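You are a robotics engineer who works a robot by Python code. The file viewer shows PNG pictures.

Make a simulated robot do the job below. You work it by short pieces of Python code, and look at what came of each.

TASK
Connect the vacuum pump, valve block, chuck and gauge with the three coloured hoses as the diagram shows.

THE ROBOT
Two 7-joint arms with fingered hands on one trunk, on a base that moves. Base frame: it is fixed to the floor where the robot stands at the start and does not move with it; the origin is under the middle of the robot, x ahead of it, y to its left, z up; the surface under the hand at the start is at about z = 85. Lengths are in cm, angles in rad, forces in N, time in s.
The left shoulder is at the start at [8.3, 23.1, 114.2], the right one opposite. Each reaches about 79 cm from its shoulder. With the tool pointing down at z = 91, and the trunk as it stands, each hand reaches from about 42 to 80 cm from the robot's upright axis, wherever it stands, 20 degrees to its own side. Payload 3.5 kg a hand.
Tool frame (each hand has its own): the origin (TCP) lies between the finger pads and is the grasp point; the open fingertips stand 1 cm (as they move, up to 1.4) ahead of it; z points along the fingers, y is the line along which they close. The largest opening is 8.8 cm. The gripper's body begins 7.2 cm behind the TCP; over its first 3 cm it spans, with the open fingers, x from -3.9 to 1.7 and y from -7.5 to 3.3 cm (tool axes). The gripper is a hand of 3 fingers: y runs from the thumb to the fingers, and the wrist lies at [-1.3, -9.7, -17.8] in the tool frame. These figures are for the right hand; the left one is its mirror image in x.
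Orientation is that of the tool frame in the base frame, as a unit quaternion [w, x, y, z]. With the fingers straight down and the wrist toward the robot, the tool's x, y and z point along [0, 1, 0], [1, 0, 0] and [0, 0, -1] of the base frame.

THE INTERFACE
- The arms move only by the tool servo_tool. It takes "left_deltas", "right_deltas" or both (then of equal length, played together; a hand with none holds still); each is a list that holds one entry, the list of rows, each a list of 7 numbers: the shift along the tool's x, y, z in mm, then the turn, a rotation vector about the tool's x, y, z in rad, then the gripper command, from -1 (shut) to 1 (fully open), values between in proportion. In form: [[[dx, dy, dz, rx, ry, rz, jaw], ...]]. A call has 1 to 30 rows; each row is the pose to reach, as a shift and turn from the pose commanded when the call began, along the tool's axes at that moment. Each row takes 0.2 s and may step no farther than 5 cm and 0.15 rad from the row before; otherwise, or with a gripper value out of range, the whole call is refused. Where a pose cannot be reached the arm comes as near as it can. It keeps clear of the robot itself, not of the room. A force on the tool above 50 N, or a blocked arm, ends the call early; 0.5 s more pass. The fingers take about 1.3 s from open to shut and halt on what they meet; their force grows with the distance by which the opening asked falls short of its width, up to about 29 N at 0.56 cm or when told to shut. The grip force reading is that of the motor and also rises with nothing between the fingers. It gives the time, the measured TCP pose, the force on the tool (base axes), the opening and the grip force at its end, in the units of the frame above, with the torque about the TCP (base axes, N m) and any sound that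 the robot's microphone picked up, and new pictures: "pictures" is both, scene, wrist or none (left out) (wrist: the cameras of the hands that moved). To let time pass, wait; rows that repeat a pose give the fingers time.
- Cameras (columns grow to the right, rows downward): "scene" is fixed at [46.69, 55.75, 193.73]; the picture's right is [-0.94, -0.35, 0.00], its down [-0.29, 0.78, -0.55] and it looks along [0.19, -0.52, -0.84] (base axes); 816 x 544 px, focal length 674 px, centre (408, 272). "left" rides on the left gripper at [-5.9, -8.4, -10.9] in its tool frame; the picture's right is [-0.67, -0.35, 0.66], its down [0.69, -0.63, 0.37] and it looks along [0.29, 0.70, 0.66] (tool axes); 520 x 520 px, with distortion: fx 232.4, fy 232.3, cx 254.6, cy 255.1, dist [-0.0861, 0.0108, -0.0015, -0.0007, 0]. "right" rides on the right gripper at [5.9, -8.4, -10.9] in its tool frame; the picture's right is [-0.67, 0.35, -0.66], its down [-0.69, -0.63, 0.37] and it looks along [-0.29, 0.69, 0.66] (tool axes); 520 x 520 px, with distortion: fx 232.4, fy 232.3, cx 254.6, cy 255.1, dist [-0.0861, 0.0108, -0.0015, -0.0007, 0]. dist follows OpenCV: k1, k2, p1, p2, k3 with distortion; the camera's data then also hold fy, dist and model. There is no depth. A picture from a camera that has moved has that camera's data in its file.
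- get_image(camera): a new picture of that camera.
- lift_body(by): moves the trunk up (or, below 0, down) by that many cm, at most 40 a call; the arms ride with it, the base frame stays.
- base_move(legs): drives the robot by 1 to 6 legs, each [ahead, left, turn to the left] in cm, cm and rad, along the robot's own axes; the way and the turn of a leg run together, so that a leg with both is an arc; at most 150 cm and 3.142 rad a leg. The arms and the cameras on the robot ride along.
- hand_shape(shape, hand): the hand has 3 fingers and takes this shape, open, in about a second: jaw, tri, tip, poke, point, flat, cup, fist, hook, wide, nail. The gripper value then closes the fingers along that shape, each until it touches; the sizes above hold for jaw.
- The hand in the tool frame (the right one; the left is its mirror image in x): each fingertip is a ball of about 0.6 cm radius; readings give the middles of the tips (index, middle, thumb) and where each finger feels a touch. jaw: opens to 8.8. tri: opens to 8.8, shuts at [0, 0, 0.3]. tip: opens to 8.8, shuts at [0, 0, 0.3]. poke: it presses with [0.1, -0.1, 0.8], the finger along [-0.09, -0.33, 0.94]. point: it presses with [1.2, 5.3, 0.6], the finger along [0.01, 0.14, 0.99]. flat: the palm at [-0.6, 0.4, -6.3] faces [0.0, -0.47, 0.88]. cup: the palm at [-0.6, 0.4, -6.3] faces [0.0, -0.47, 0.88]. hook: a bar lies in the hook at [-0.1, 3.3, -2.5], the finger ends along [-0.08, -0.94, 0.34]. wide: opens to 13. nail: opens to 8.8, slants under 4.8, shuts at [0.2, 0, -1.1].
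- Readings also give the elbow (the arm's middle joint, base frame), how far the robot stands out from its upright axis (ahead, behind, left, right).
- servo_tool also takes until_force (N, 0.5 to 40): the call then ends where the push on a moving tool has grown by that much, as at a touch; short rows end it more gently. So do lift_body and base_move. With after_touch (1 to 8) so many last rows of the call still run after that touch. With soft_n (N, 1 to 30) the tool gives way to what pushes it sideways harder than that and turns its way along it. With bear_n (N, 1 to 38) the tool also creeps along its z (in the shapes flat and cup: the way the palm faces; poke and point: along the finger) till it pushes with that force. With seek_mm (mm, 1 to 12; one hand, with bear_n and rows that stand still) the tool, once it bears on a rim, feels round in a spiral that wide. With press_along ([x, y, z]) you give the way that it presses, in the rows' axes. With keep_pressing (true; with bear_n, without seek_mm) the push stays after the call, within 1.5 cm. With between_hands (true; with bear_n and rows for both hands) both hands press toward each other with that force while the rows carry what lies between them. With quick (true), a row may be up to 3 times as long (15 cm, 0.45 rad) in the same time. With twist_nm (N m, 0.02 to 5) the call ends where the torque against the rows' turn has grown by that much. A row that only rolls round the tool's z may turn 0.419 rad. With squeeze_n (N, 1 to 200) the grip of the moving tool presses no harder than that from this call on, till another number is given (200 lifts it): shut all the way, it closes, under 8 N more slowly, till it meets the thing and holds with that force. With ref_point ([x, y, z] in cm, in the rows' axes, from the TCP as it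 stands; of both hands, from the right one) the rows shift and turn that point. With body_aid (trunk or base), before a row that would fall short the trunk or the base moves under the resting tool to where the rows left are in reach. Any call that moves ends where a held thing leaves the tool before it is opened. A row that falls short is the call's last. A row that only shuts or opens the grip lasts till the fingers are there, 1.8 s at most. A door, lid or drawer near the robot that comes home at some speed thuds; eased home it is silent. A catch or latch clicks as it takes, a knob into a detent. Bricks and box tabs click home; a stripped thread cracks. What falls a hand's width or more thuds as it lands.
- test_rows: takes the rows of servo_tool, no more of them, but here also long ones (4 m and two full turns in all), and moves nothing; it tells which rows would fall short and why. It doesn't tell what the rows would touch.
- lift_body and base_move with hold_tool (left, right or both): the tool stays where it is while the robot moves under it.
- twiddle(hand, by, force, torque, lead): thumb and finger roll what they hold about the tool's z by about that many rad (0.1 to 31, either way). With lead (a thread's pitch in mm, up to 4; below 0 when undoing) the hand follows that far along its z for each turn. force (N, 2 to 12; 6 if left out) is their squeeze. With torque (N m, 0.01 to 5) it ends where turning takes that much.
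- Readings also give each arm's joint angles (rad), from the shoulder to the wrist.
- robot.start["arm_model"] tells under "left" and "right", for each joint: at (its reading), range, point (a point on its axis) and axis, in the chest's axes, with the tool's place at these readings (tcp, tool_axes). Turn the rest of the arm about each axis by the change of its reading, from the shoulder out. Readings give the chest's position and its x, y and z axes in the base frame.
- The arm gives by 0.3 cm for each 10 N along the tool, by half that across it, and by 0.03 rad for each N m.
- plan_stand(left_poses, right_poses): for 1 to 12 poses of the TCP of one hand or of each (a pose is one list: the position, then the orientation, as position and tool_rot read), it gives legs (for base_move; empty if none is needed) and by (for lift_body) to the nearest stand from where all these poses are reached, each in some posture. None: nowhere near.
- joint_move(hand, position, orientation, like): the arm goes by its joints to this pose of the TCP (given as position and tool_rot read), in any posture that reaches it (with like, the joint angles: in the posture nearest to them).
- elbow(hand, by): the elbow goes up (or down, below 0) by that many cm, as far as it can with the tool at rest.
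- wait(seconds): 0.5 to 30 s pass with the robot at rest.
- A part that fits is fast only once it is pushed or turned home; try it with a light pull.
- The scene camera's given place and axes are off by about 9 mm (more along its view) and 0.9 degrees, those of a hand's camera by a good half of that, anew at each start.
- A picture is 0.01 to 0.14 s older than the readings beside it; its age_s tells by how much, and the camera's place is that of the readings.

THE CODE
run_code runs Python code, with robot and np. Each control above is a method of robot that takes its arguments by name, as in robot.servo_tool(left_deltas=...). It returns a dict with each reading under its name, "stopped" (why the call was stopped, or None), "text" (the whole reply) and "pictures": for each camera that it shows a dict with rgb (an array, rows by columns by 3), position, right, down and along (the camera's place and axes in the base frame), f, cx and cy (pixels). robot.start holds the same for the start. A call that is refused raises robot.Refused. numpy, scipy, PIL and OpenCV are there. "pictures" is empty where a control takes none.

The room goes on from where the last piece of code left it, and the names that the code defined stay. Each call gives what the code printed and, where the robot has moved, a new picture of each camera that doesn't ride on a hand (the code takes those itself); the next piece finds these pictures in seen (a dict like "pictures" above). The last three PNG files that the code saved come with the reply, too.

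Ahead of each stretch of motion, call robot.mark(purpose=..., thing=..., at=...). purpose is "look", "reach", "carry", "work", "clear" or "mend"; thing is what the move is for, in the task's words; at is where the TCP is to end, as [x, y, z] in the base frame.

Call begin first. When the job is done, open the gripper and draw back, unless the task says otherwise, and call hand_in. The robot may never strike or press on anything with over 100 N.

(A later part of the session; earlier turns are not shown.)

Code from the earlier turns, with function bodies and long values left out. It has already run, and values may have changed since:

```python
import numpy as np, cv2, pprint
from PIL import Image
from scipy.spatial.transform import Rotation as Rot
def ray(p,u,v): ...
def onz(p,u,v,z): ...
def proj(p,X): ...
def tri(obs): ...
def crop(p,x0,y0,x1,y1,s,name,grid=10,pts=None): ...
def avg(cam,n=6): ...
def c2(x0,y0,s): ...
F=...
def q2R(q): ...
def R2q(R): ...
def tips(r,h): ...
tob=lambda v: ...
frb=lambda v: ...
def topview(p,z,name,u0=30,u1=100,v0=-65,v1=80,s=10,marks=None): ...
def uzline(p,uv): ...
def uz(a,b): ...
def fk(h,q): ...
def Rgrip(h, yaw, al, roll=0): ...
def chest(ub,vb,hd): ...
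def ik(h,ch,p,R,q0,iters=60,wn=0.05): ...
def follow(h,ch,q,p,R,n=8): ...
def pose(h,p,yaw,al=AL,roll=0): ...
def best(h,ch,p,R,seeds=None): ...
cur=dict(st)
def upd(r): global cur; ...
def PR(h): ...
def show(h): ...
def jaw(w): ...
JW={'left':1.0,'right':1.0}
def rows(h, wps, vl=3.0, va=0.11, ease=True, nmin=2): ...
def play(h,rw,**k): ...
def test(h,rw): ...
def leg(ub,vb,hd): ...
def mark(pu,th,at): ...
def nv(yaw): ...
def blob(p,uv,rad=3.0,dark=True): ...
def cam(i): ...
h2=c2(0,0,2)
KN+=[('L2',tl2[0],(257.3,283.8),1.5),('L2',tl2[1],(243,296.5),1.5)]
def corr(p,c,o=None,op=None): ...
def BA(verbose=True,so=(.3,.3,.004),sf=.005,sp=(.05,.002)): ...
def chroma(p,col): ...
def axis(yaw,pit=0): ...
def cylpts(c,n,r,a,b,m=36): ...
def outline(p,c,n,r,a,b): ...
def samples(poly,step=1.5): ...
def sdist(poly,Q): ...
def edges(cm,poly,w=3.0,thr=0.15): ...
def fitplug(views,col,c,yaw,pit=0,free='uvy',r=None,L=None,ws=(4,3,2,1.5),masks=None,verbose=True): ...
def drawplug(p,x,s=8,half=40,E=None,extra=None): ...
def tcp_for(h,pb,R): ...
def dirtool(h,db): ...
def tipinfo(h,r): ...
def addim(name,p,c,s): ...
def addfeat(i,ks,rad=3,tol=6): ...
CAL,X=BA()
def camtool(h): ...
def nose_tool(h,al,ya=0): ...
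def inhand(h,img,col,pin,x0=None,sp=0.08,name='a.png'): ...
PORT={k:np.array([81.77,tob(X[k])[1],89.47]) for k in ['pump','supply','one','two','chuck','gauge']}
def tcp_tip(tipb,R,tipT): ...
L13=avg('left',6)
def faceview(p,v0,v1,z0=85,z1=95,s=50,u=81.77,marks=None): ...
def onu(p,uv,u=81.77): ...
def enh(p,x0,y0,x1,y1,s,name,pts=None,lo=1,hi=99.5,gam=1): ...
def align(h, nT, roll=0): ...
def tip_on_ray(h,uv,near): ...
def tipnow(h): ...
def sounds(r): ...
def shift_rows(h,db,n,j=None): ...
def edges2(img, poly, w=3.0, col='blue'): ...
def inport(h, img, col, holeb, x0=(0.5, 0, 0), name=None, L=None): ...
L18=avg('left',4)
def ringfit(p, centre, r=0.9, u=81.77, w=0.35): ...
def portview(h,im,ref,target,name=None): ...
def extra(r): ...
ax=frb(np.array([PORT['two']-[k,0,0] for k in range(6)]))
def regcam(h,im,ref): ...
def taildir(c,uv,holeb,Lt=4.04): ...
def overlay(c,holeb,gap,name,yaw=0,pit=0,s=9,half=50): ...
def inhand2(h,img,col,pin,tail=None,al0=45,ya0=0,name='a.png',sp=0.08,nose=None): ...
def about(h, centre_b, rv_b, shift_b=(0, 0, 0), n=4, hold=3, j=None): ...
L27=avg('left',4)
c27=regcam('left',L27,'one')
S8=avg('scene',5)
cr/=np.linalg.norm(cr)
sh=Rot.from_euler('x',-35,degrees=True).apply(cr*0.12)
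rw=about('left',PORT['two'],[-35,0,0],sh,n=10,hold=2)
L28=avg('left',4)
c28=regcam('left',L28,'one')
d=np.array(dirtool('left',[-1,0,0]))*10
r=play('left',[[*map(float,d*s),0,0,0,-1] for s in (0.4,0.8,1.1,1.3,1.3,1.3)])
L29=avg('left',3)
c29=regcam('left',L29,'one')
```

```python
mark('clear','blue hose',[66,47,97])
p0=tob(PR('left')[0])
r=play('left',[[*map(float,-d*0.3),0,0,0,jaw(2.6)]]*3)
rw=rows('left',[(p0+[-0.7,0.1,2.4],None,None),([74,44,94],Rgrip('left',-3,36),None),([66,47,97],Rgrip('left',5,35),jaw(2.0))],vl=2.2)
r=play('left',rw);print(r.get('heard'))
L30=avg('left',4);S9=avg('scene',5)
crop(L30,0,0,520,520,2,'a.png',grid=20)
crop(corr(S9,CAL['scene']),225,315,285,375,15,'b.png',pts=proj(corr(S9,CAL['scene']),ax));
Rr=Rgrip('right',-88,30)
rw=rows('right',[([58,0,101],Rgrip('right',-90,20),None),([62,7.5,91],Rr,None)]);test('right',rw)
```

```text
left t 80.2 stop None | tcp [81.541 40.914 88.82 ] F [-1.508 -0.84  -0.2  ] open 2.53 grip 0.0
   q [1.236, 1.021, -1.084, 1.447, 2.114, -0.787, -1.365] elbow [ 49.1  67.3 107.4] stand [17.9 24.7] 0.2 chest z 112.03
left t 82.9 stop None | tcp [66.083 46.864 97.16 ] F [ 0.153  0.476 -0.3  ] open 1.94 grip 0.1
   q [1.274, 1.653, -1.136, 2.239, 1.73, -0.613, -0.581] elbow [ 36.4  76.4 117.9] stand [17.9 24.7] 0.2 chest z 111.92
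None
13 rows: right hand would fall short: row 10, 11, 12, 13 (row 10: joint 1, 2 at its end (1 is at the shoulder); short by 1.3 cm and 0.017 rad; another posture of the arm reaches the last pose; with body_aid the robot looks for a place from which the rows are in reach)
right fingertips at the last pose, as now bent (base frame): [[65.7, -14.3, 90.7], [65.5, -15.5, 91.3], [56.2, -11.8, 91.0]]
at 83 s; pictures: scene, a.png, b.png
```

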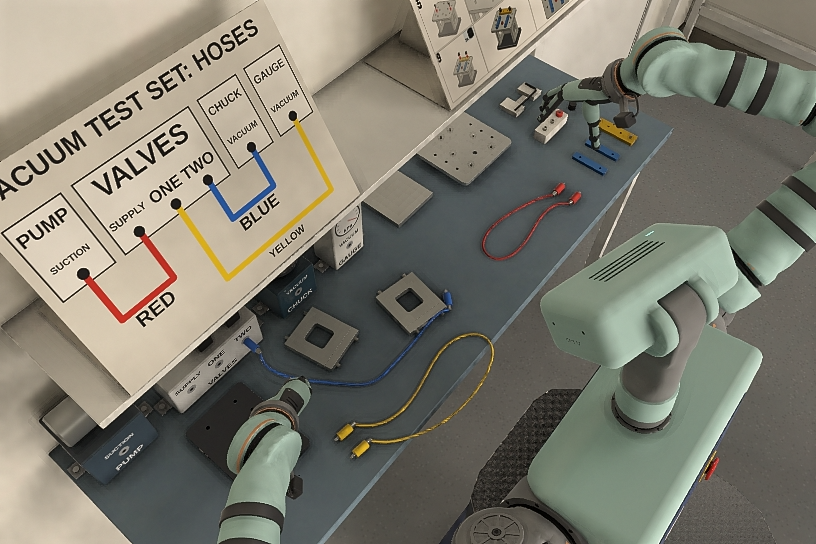

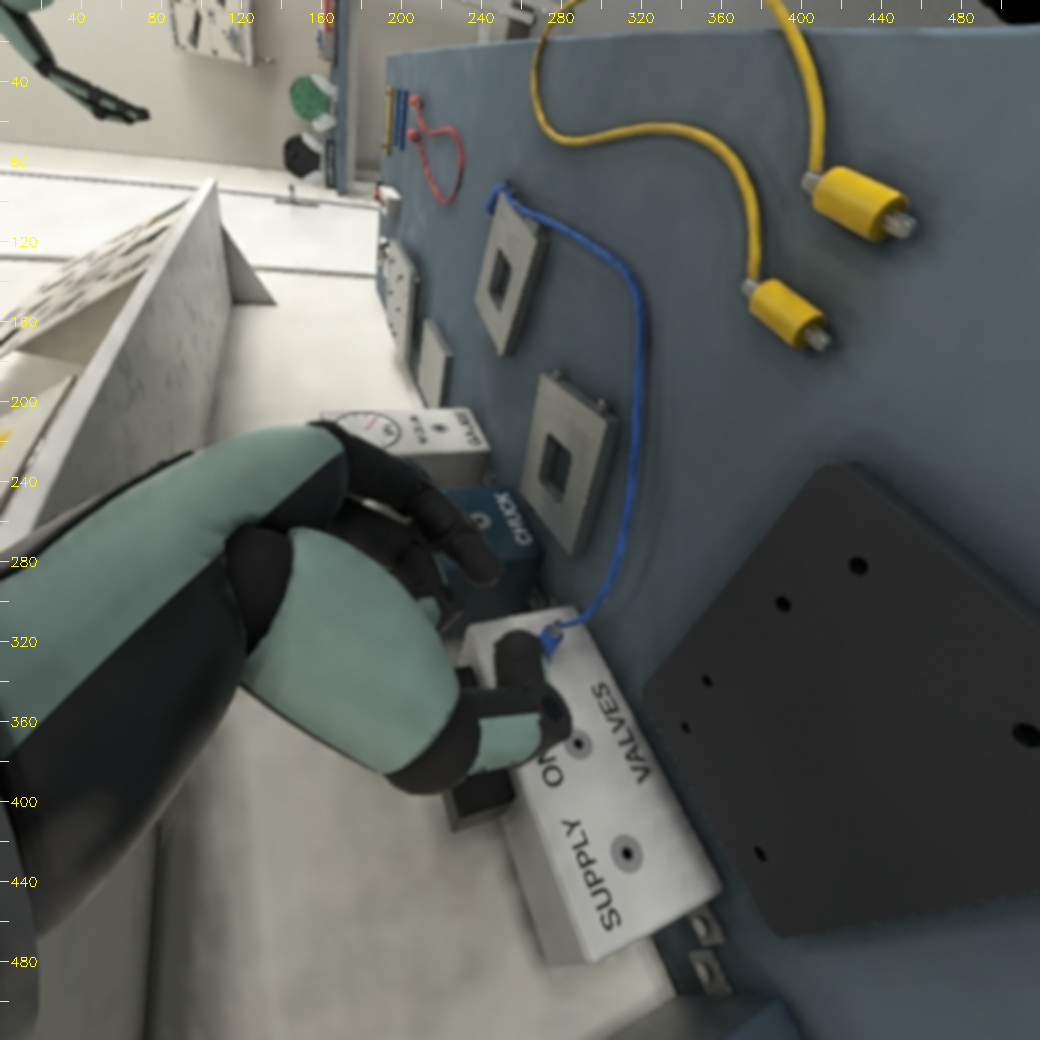

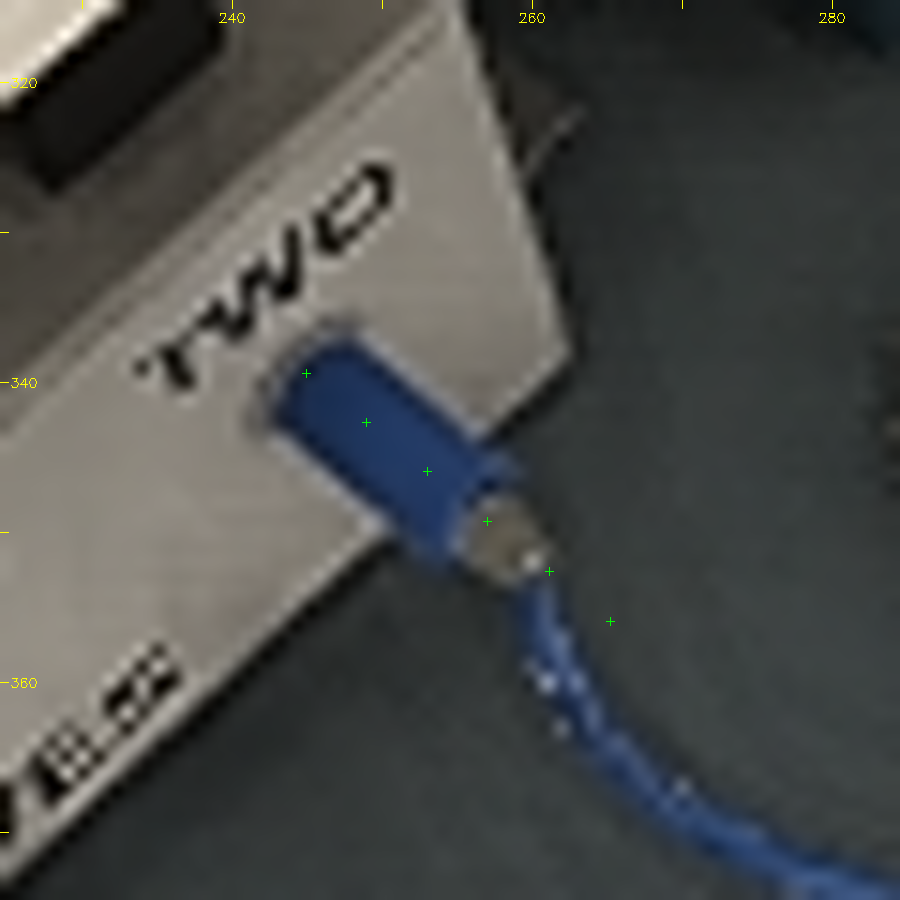

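```python
L30=avg('left',12)
Image.fromarray(np.vstack([np.hstack([enh(L30,395,75,475,135,9,None),enh(L30,360,130,440,190,9,None)]),np.hstack([enh(L30,295,405,335,445,18,None),enh(L30,255,295,295,335,18,None)])])).save('a.png')
```

```text
at 83 s; pictures: a.png
```

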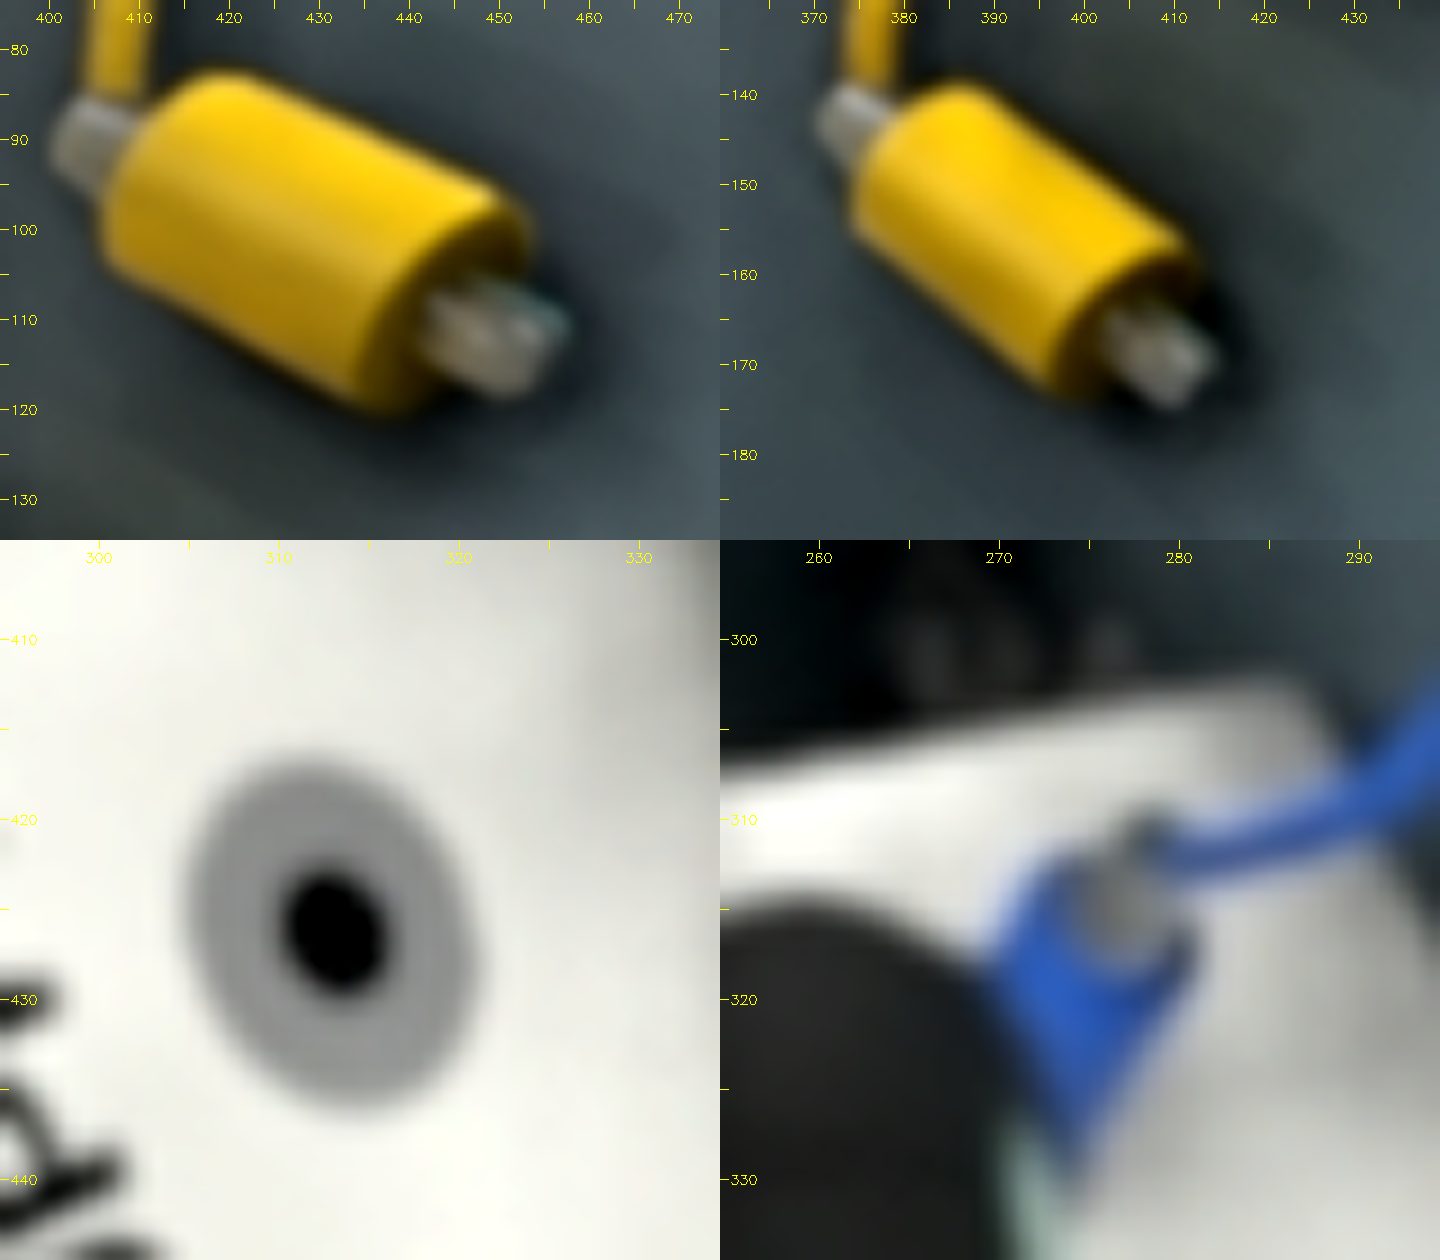

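```python
def chnow(): return np.array(cur['chest position']),np.array(cur['chest axes']).T
def sweep(h,q0,q1,n=10):
    cp,cR=chnow()
    for s in np.linspace(0,1,n+1):
        t,Rr,pts,_=fk(h,np.array(q0)*(1-s)+np.array(q1)*s);Rb=cR@Rr;T=cR@t+cp
        print('%.1f'%s,'tcp',tob(T).round(1),'finger',tob(T+Rb@[0,6,0]).round(0),'wr',tob(cR@pts[5]+cp).round(0),'elb',tob(cR@pts[3]+cp).round(0))
Rr=Rgrip('right',-88,30);pre=np.array([61.5,6.5,93.0])
for seed in ([1.46,0.97,-1.51,2.13,1.37,-2.08,2.11],[1.7,1.2,-1.5,2.2,1.6,-2.08,2.11]):
    q1,err,pts,m=ik('right',chnow(),frb(pre),Rr,seed);print(q1,err,m)
sweep('right',cur['right_joint angles'],q1)
```

```text
[ 1.691  0.981 -1.532  2.329  1.749 -2.321  2.344] 4.9752789398579436e-05 0.18404104694934764
[ 1.764  0.981 -1.611  2.329  1.721 -2.236  2.329] 2.688795777476789e-05 0.18403348032341738
0.0 tcp [ 55.2 -11.9 116.8] finger [ 61. -12. 117.] wr [ 45. -13. 135.] elb [ 17. -19. 133.]
0.1 tcp [ 55.  -12.6 112.7] finger [ 61. -13. 112.] wr [ 47. -15. 131.] elb [ 20. -23. 130.]
0.2 tcp [ 55.2 -12.3 108.5] finger [ 61. -13. 107.] wr [ 49. -15. 128.] elb [ 22. -25. 127.]
0.3 tcp [ 55.6 -11.1 104.7] finger [ 61. -12. 103.] wr [ 51. -14. 124.] elb [ 26. -27. 124.]
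0.4 tcp [ 56.   -9.3 101.2] finger [ 62. -10.  99.] wr [ 54. -11. 121.] elb [ 30. -27. 122.]
0.5 tcp [56.6 -7.2 98.3] finger [62. -8. 96.] wr [ 55.  -8. 119.] elb [ 34. -27. 120.]
0.6 tcp [57.4 -4.8 96. ] finger [63. -6. 93.] wr [ 56.  -4. 116.] elb [ 38. -26. 119.]
0.7 tcp [58.2 -2.3 94.3] finger [64. -3. 92.] wr [ 56.   1. 114.] elb [ 42. -24. 118.]
0.8 tcp [59.3  0.4 93.2] finger [65. -0. 92.] wr [ 55.   6. 112.] elb [ 46. -21. 117.]
0.9 tcp [60.4  3.3 92.8] finger [66.  3. 92.] wr [ 54.  10. 111.] elb [ 50. -17. 118.]
1.0 tcp [61.5  6.5 93. ] finger [67.  7. 93.] wr [ 52.  14. 109.] elb [ 52. -13. 118.]
at 83 s; pictures: none, as the robot has not moved
```

```python
mark('reach','blue hose',[59.6,8.6,85.2])
r=upd(robot.hand_shape(shape='nail',hand='right'));JW['right']=1.0
r=upd(robot.joint_move(hand='right',position=[float(a) for a in frb(pre)],orientation=R2q(Rr),like=[float(a) for a in q1]));show('right');tipinfo('right',r)
R8=avg('right',5);r8=corr(R8,CAL['right'])
crop(r8,0,0,520,520,2,'a.png',grid=20,pts=proj(r8,tips(cur,'right')))
topview(r8,85.9,'b.png',54,70,0,16,40);
```

```text
right t 86.9 stop None | tcp [61.546  6.486 92.99 ] F [ 0.294 -0.85  -0.1  ] open 8.32 grip 0.1
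   q [1.815, 0.981, -1.658, 2.346, 1.721, -2.203, 2.344] elbow [ 52.7 -12.8 119.3] stand [17.9 24.7] 0.2 chest z 111.93
   tips [[0.08, 4.91, 0.22], [-0.68, -0.34, -4.02], [0.02, -5.06, 0.15]] touch None 
   bench [[66.45, 6.61, 92.76], [56.49, 6.26, 92.85]]
at 87 s; pictures: scene, a.png, b.png
```

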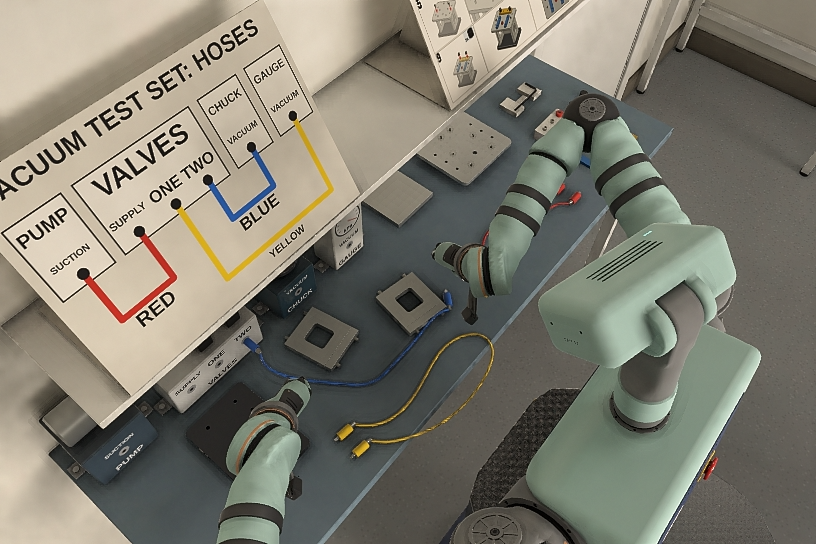

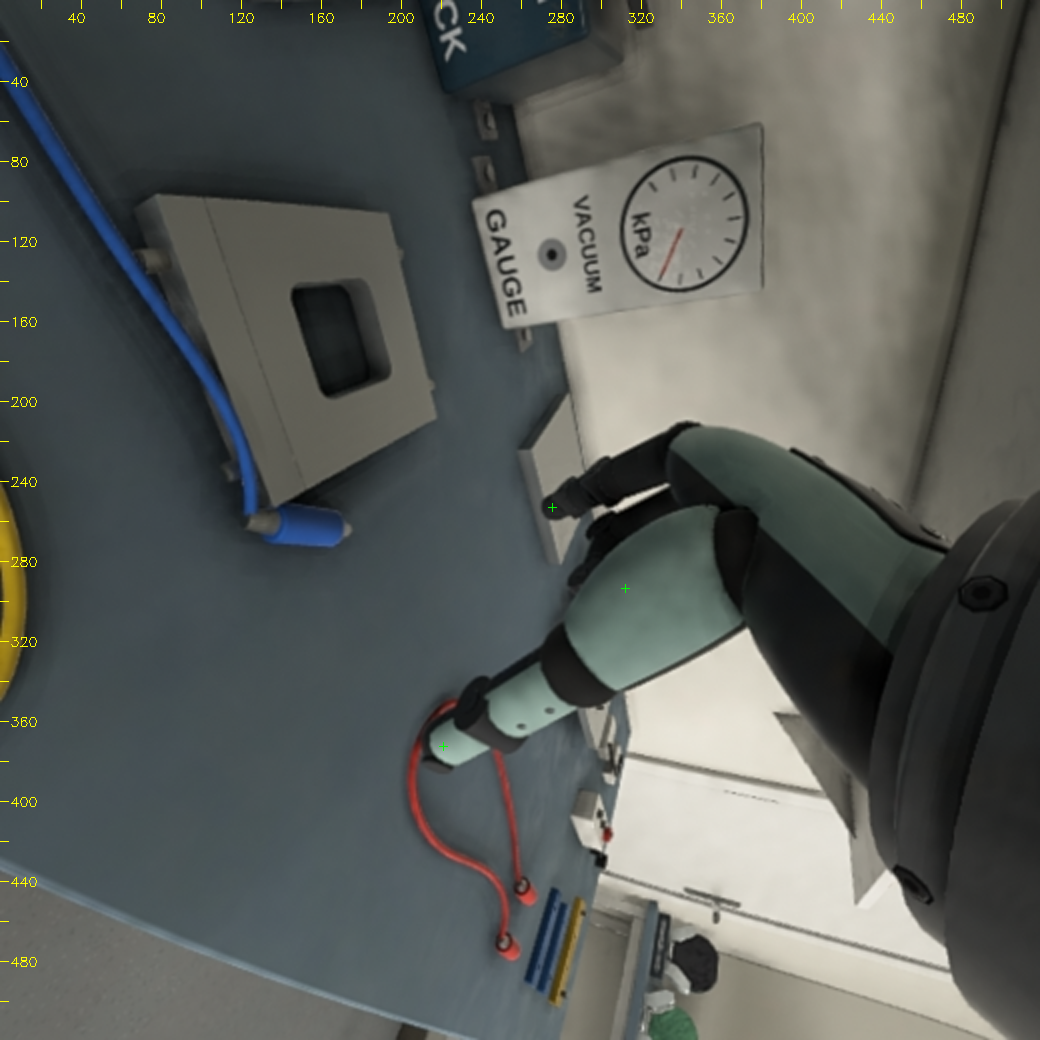

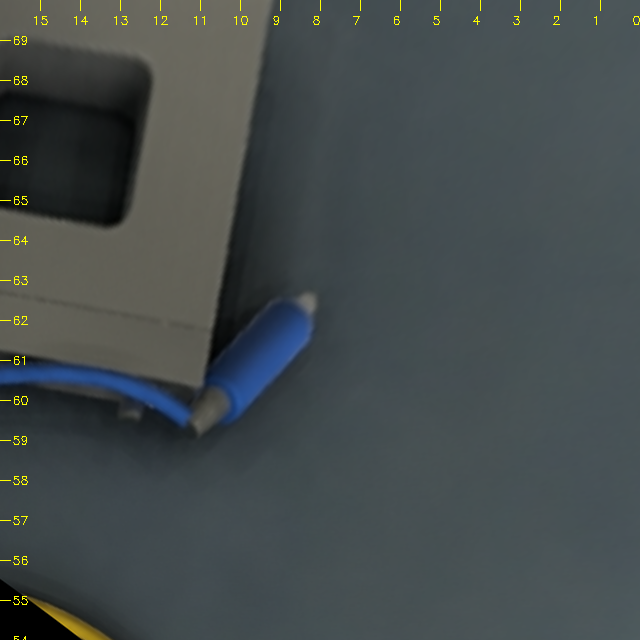

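```python
addim('R8',R8,'right',2);addim('L30',L30,'left',2)
F['gauge']['R8']=blob(R8,h2(552,255),5)
for k,uv in dict(g_bl=(472,200),g_br=(504,329),f2a=(437,417),f2d=(389,212),f2c=(157,194)).items(): F[k]['R8']=h2(*uv)
KN+=[('R8',tips(cur,'right')[0],(277.5,253.5),2.0)]
for k,uv,rad in [('supply',(627,853),5),('one',(578,744),4),('bp1',(686,727),4),('bp4',(707,681),4),('bp3',(783,604),6),('bp2',(760,854),5)]: F[k]['L30']=blob(L30,h2(*uv),rad)
addim('L13',L13,'left',2);F['one']['L13']=blob(L13,h2(530,923),11);F['bp1']['L13']=blob(L13,h2(863,876),14);F['bp4']['L13']=blob(L13,h2(962,719),16)
addim('L18',L18,'left',2);F['one']['L18']=blob(L18,h2(564,897),11);F['chuck']['L18']=blob(L18,h2(400,425),3.5);F['gauge']['L18']=blob(L18,h2(366,323),3)
CAL,X=BA(sp=(.08,.003))
for k in ['pump','supply','one','two','chuck','gauge','v_bl','g_br','yelA','yelB','f2b']: print(k,tob(X[k]))
Rr=Rgrip('right',-88,30)
def tcp_at(h,ptT,pb,R): return np.array(pb)-tob(R@np.array(ptT))
g=tcp_at('right',[0.1,2.45,-0.85],[63.95,8.9,88.3],Rr)
r=play('right',rows('right',[(g,Rr,jaw(3.0))],vl=1.2,nmin=7),squeeze_n=6);tipinfo('right',r)
```

```text
cost 46.62669890972869 {'scene': array([ 0.013, -0.264,  0.777,  0.013,  0.02 , -0.007, -0.   ]), 'left': array([-0.073, -0.221,  1.248,  0.015,  0.009,  0.007,  0.001]), 'right': array([-0.374, -0.071, -0.372,  0.007, -0.007, -0.   , -0.002])} {1: array([-0.023,  0.029,  0.   ]), 2: array([ 0.019,  0.001, -0.001])}
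  res L0 f1c [-1.179 -0.816]
  res L0 known [-2.391 -0.617]
  res L0 known [-1.726 -0.993]
  res L0 known [-2.878 -2.193]
  res L2 known [2.014 1.098]
  res R8 known [-1.283  0.296]
pump [81.728 66.323 89.552]
supply [81.698 52.76  89.545]
one [81.675 46.773 89.555]
two [81.677 40.787 89.568]
chuck [81.6   27.829 89.575]
gauge [81.566 14.058 89.576]
v_bl [81.766 56.127 85.274]
g_br [81.698 10.182 85.268]
yelA [58.35  41.273 85.939]
yelB [54.503 41.633 85.934]
f2b [60.104 11.114 86.259]
right t 88.7 stop None | tcp [61.54   8.336 87.62 ] F [ 0.004 -0.316 -0.2  ] open 3.26 grip 4.3
   q [1.721, 0.848, -1.73, 2.269, 1.607, -2.203, 2.424] elbow [ 54.3 -10.6 115.8] stand [17.9 24.7] 0.2 chest z 111.93
   tips [[0.17, 2.12, -1.15], [-0.68, -0.34, -4.02], [0.08, -2.15, -1.13]] touch None 
   bench [[63.63, 9.14, 88.52], [59.37, 8.9, 88.56]]
at 89 s; pictures: scene
```

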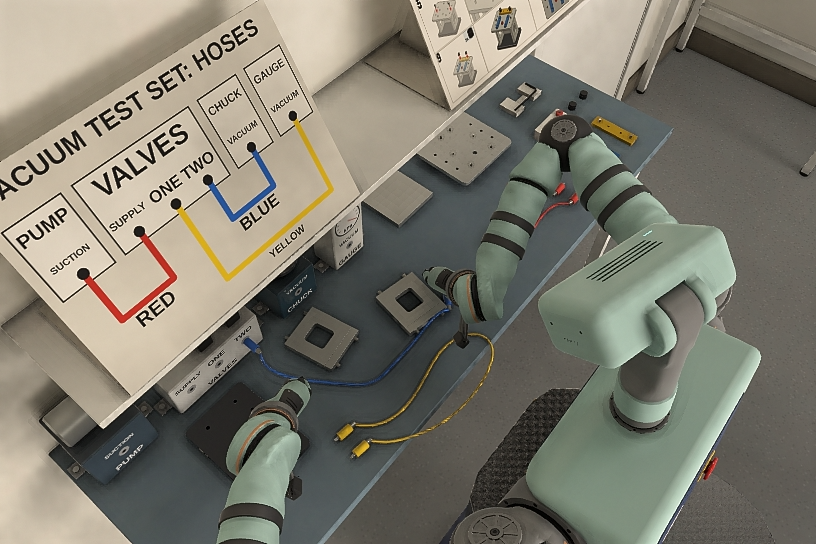

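```python
ix=np.array([0.15,2.12,-1.14])
w=[tcp_at('right',ix,pb,Rr) for pb in ([63.95,8.8,87.3],[63.95,8.8,86.15],[62.6,8.1,86.12],[61.0,8.1,86.12])]
rw=rows('right',[(a,Rr,None) for a in w],vl=0.55);test('right',rw)
r=play('right',rw,until_force=5);tipinfo('right',r)
R9=avg('right',4);r9=corr(R9,CAL['right'])
crop(r9,140,190,340,400,5,'a.png',pts=proj(r9,tips(cur,'right')))
S10=avg('scene',4)
Image.fromarray(np.hstack([topview(r9,85.93,None,54,66,2,14,50),topview(corr(S10,CAL['scene']),85.93,None,54,66,2,14,50)])).save('b.png')
```

```text
13 rows: every row is in reach
right fingertips at the last pose, as now bent (base frame): [[60.2, -12.4, 86.1], [58.1, -10.9, 89.0], [56.1, -11.1, 86.1]]
right t 91.7 stop None | tcp [58.779  7.295 85.19 ] F [-0.287  0.218  0.5  ] open 3.0 grip 0.1
   q [1.66, 0.834, -1.791, 2.332, 1.566, -2.258, 2.548] elbow [ 54.1 -10.4 113.9] stand [17.9 24.7] 0.2 chest z 111.9
   tips [[0.17, 2.12, -1.15], [-0.68, -0.34, -4.02], [0.17, -2.05, -1.25]] touch None 
   bench [[60.87, 8.1, 86.1], [56.7, 7.99, 86.19]]
at 92 s; pictures: scene, a.png, b.png
```

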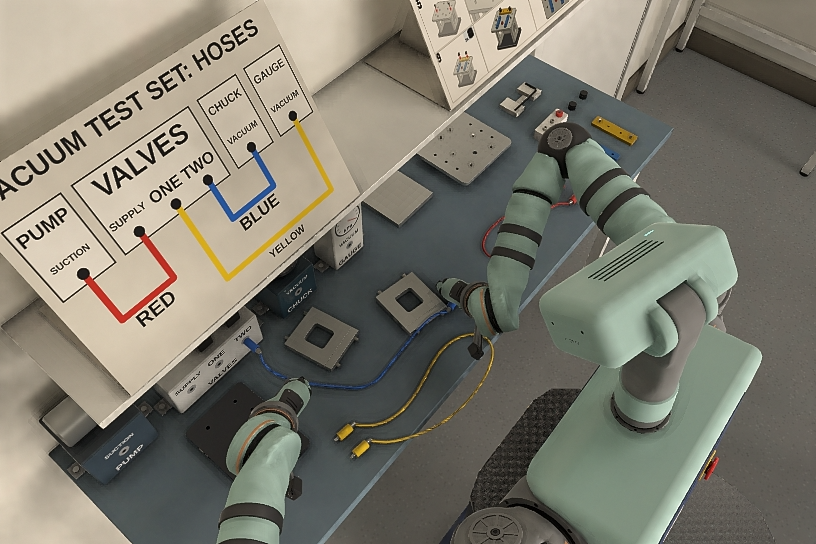

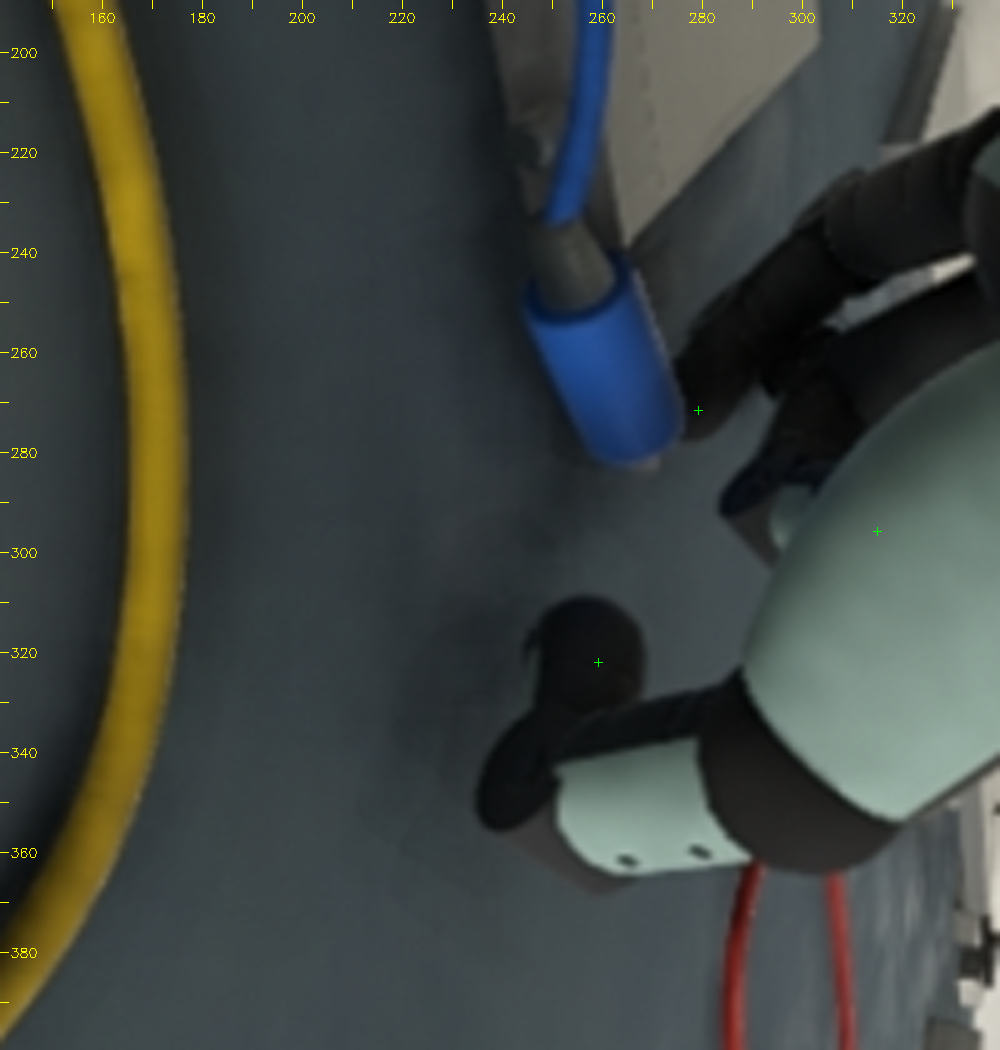

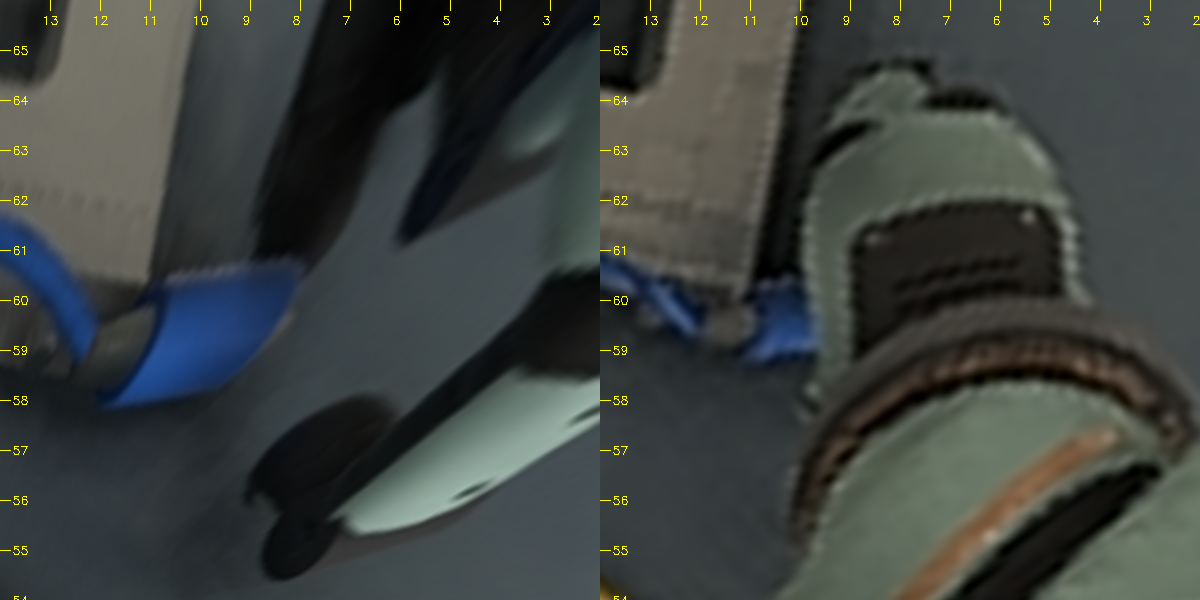

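```python
PINCH={'left':np.array([-0.17,-0.03,-1.17]),'right':np.array([0.17,0.0,-1.17])}
R35=Rgrip('right',-90,35)
rw=rows('right',[(tcp_for('right',[58.9,9.25,86.15],Rr),Rr,jaw(2.6)),(tcp_for('right',[58.2,9.7,86.15],Rr),Rr,jaw(2.1)),(tcp_for('right',[56.9,10.1,86.15],R35),R35,jaw(1.9))],vl=0.55,va=0.04);test('right',rw)
r=play('right',rw,until_force=5);tipinfo('right',r)
R10=avg('right',4);r10=corr(R10,CAL['right'])
xn,En=fitplug([r10],'blue',[57.2,9.8,85.93],-90,free='uvy',ws=(10,7,4,3,2))
Image.fromarray(np.hstack([drawplug(r10,xn,6,50,E=En[0],extra=proj(r10,tips(cur,'right'))),topview(r10,85.93,None,52,64,3,15,50)])).save('a.png')
```

```text
9 rows: every row is in reach
right fingertips at the last pose, as now bent (base frame): [[59.1, -9.9, 86.1], [57.1, -8.1, 89.0], [55.1, -8.4, 86.2]]
right t 94.0 stop None | tcp [57.009  9.349 85.34 ] F [-0.509  0.247 -0.2  ] open 2.03 grip 0.1
   q [1.785, 0.649, -1.887, 2.292, 1.796, -2.344, 2.768] elbow [ 56.   -4.2 115.7] stand [17.9 24.7] 0.2 chest z 111.9
   tips [[0.23, 1.59, -0.99], [-0.68, -0.34, -4.02], [0.15, -1.74, -1.08]] touch None 
   bench [[58.6, 10.11, 86.02], [55.27, 10.09, 86.14]]
{'u': 56.76, 'v': 10.72, 'z': 85.93, 'y': -93.39, 'p': 0.0, 'r': 0.7, 'L': 2.55} n [54] med 0.65
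at 94 s; pictures: scene, a.png
```

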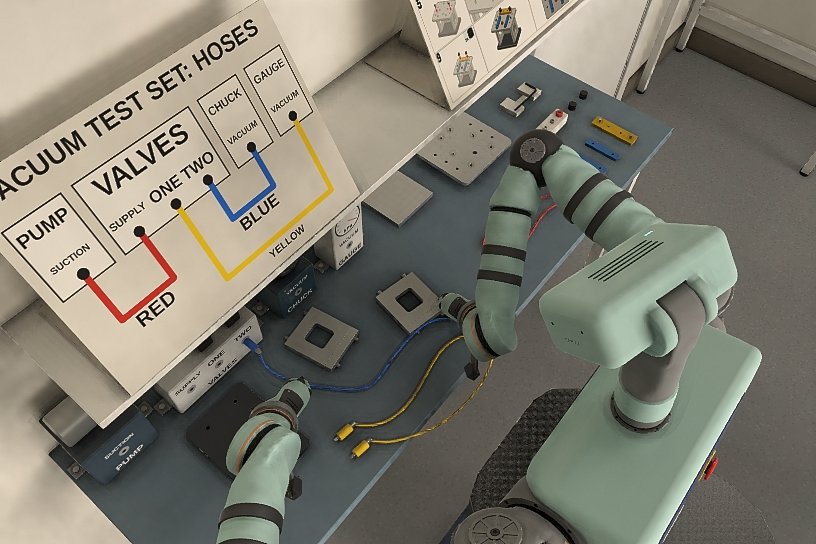

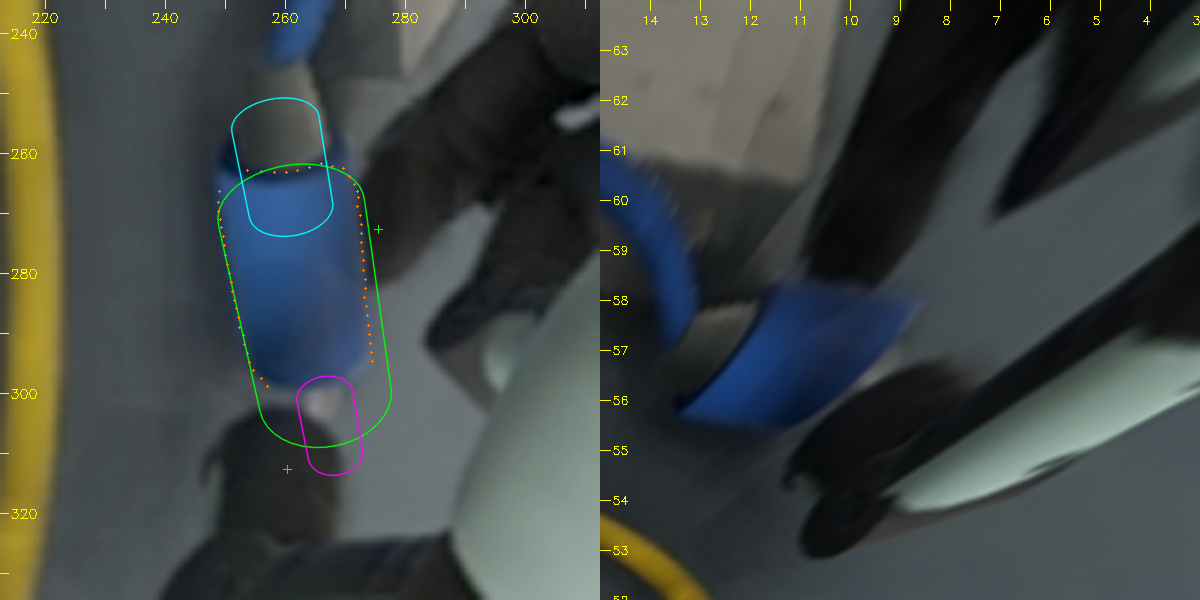

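```python
xn,En=fitplug([r10],'blue',[57.05,11.1,85.93],-97,free='uvy',ws=(4,3,2,1.5))
print('tail end',tob(onz(r10,260,245.5,85.93)),'nose',tob(onz(r10,266.5,299.5,85.93)))
S11=avg('scene',4)
Image.fromarray(np.hstack([drawplug(r10,xn,6,50,E=En[0],extra=proj(r10,tips(cur,'right'))),topview(corr(S11,CAL['scene']),85.93,None,52,64,5,17,50)])).save('a.png')
```

```text
{'u': 56.71, 'v': 11.62, 'z': 85.93, 'y': -89.06, 'p': 0.0, 'r': 0.7, 'L': 2.55} n [63] med 0.52
tail end [57.33  13.311 85.93 ] nose [56.708  9.528 85.93 ]
at 94 s; pictures: a.png
```

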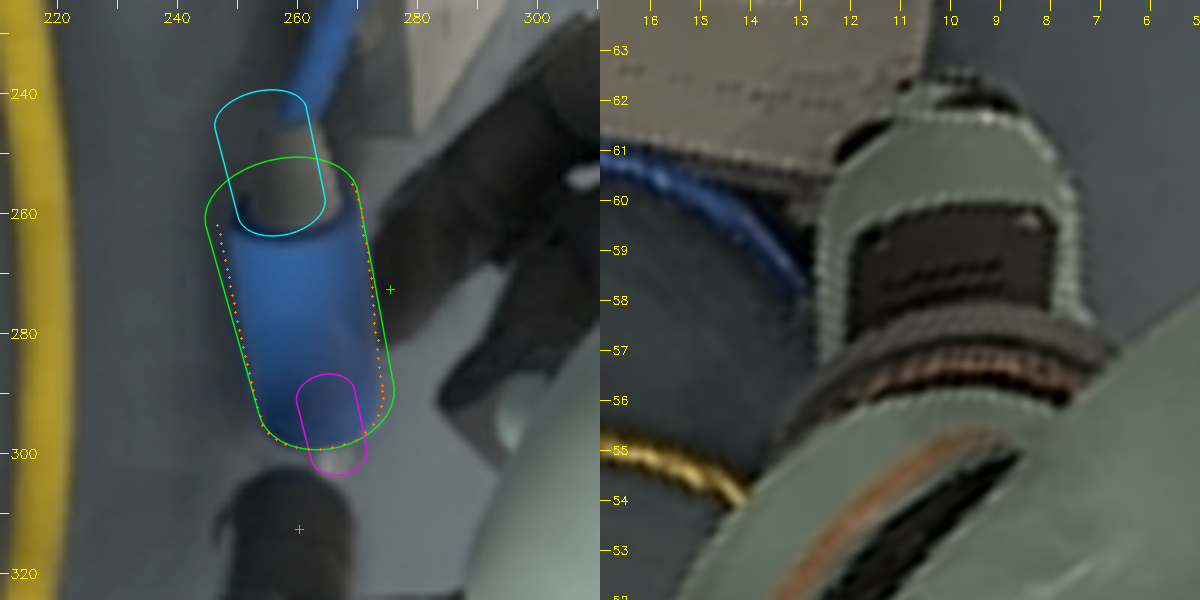

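```python
a=tob(onz(r10,260,257.3,85.93));b=tob(onz(r10,263.8,292.2,85.93));print(a,b,np.linalg.norm(a-b),np.degrees(np.arctan2(*(b-a)[[1,0]])),(a+b)/2)
for z in (85.7,85.5):
    a=tob(onz(r10,260,257.3,z));b=tob(onz(r10,263.8,292.2,z));print(a,b,np.linalg.norm(a-b))
print(tob(r10['position']))
enh(R10,230,230,300,320,10,'a.png',gam=0.7);
```

```text
[57.038 12.712 85.93 ] [56.575 10.356 85.93 ] 2.4014019449729984 -101.1288049418927 [56.806 11.534 85.93 ]
[57.482 12.319 85.7  ] [56.996  9.847 85.7  ] 2.5202026286711554
[57.868 11.978 85.5  ] [57.362  9.404 85.5  ] 2.623507571017373
[48.061 20.643 90.579]
at 94 s; pictures: a.png
```

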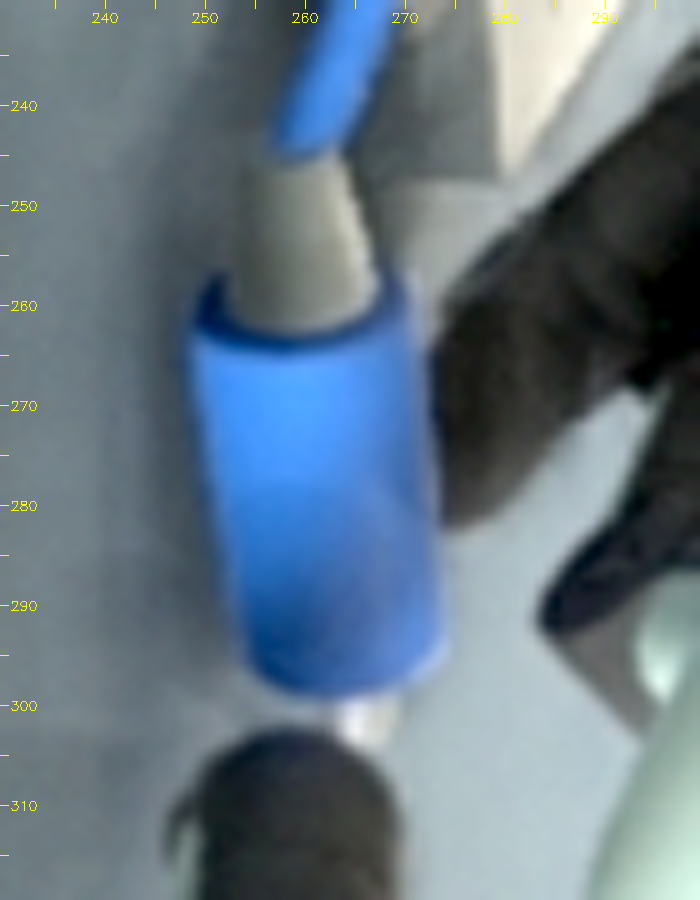

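```python
r=play('right',[[0,0,0,0,0,0,-1]],squeeze_n=5);tipinfo('right',r)
p0=tob(PR('right')[0])
r=play('right',rows('right',[(p0+[-0.5,-2.2,0.1],None,None)],vl=0.8));tipinfo('right',r)
R11=avg('right',3)
enh(R11,225,235,305,325,8,'a.png',gam=0.7,pts=proj(camtool('right'),np.array(cur['right_fingertips'])));
```

```text
right t 95.4 stop None | tcp [57.009  9.349 85.35 ] F [-1.047  0.272  1.2  ] open 1.03 grip 4.8
   q [1.785, 0.649, -1.885, 2.29, 1.796, -2.344, 2.768] elbow [ 56.   -4.2 115.7] stand [17.9 24.7] 0.2 chest z 111.9
   tips [[0.25, 1.0, -1.04], [-0.73, -0.25, -4.46], [0.2, -1.27, -1.17]] touch [[0.44, 0.5, -0.97], None, [0.17, -0.82, -0.8]] 
   bench [[58.01, 10.15, 86.06], [55.74, 10.18, 86.19]]
right t 96.8 stop None | tcp [56.449  7.24  85.36 ] F [0.403 0.669 0.5  ] open 0.77 grip 4.6
   q [1.77, 0.724, -1.899, 2.356, 1.765, -2.363, 2.773] elbow [ 55.4  -7.  115.4] stand [17.9 24.7] 0.2 chest z 111.97
   tips [[0.24, 0.87, -1.02], [-0.72, -0.25, -4.72], [0.2, -1.33, -1.08]] touch [[0.36, 0.47, -0.83], None, [0.24, -0.79, -0.71]] 
   bench [[57.32, 8.02, 86.06], [55.12, 8.02, 86.13]]
at 97 s; pictures: scene, a.png
```

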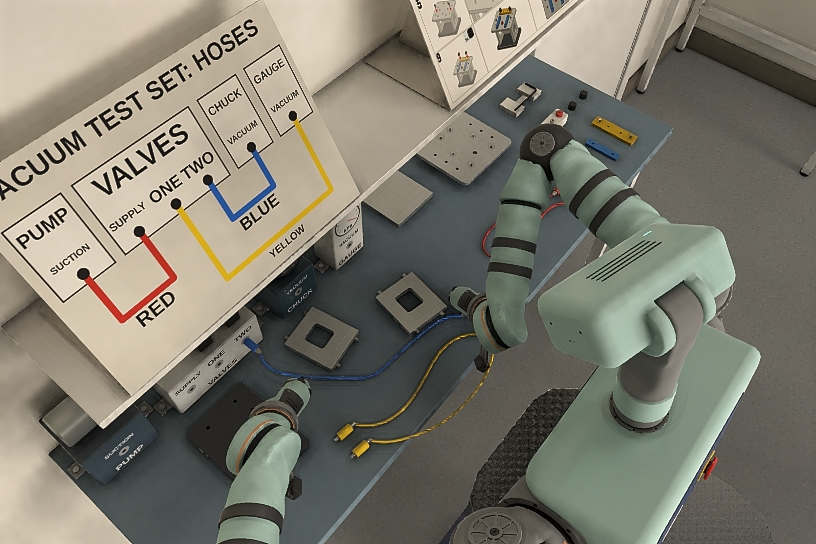

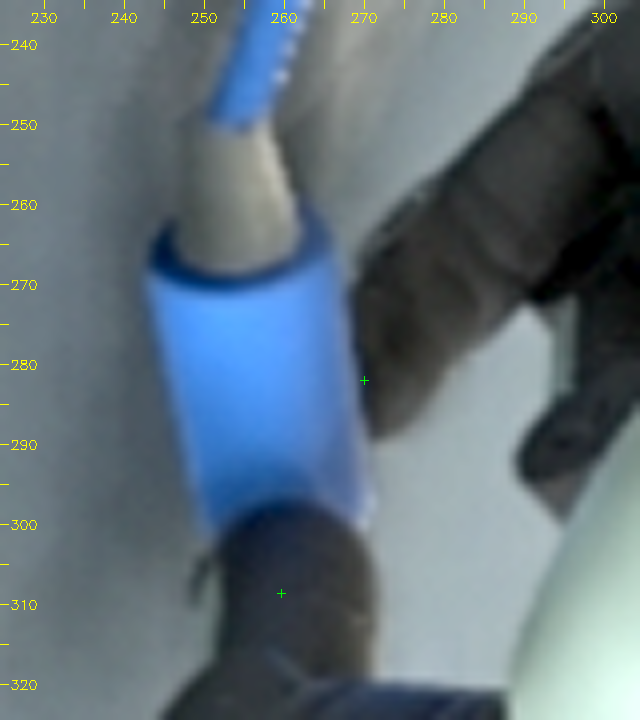

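```python
def ray_y(h,uv,y):
    o,d=ray(camtool(h),*uv);return o+d*(y-o[1])/d[1]
pr=ray_y('right',(254.7,264),-0.1);n35=nose_tool('right',35);print(pr,(np.array([.22,-.2,-1.05])-pr)@n35,(np.array([.22,-.2,-1.05])-pr)@np.cross(n35,[0,1,0]))
back=(np.array([.22,-.2,-1.05])-pr)@n35-0.9
r=play('right',[[0,0,0,0,0,0,jaw(1.8)]])
R12=avg('right',2)
p0=tob(PR('right')[0])
r=play('right',rows('right',[(p0+[-0.05,back,0],None,None),(p0+[-0.05,back,-0.6],None,None)],vl=0.5),until_force=3);tipinfo('right',r)
R13=avg('right',3)
Image.fromarray(np.hstack([enh(im,225,235,305,325,7,None,gam=0.7) for im in (R12,R13)])).save('a.png')
```

```text
[ 2.338 -0.1   -2.152] 2.3671322192915287 0.3116081064362595
right t 98.1 stop None | tcp [56.445  7.249 85.35 ] F [-0.102  0.6   -0.8  ] open 1.79 grip 0.1
   q [1.77, 0.724, -1.899, 2.356, 1.765, -2.363, 2.773] elbow [ 55.4  -6.7 115.7] stand [17.9 24.7] 0.2 chest z 111.97
right t 100.2 stop stopped in row 7 (right hand): the force on the tool changed by as much as was asked; the commanded pose now lies on the row's line, as far along as the tool got | tcp [56.321  8.465 84.96 ] F [0.694 0.135 1.2  ] open 1.8 grip 0.1
   q [1.782, 0.663, -1.901, 2.32, 1.789, -2.354, 2.794] elbow [ 55.8  -5.3 115.4] stand [17.9 24.7] 0.2 chest z 111.97
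   tips [[0.22, 1.53, -1.02], [-0.71, -0.29, -3.99], [0.05, -1.6, -1.13]] touch [[0.54, 1.22, -0.47], None, None] 
   bench [[57.85, 9.23, 85.67], [54.72, 9.15, 85.86]]
at 100 s; pictures: scene, a.png
```

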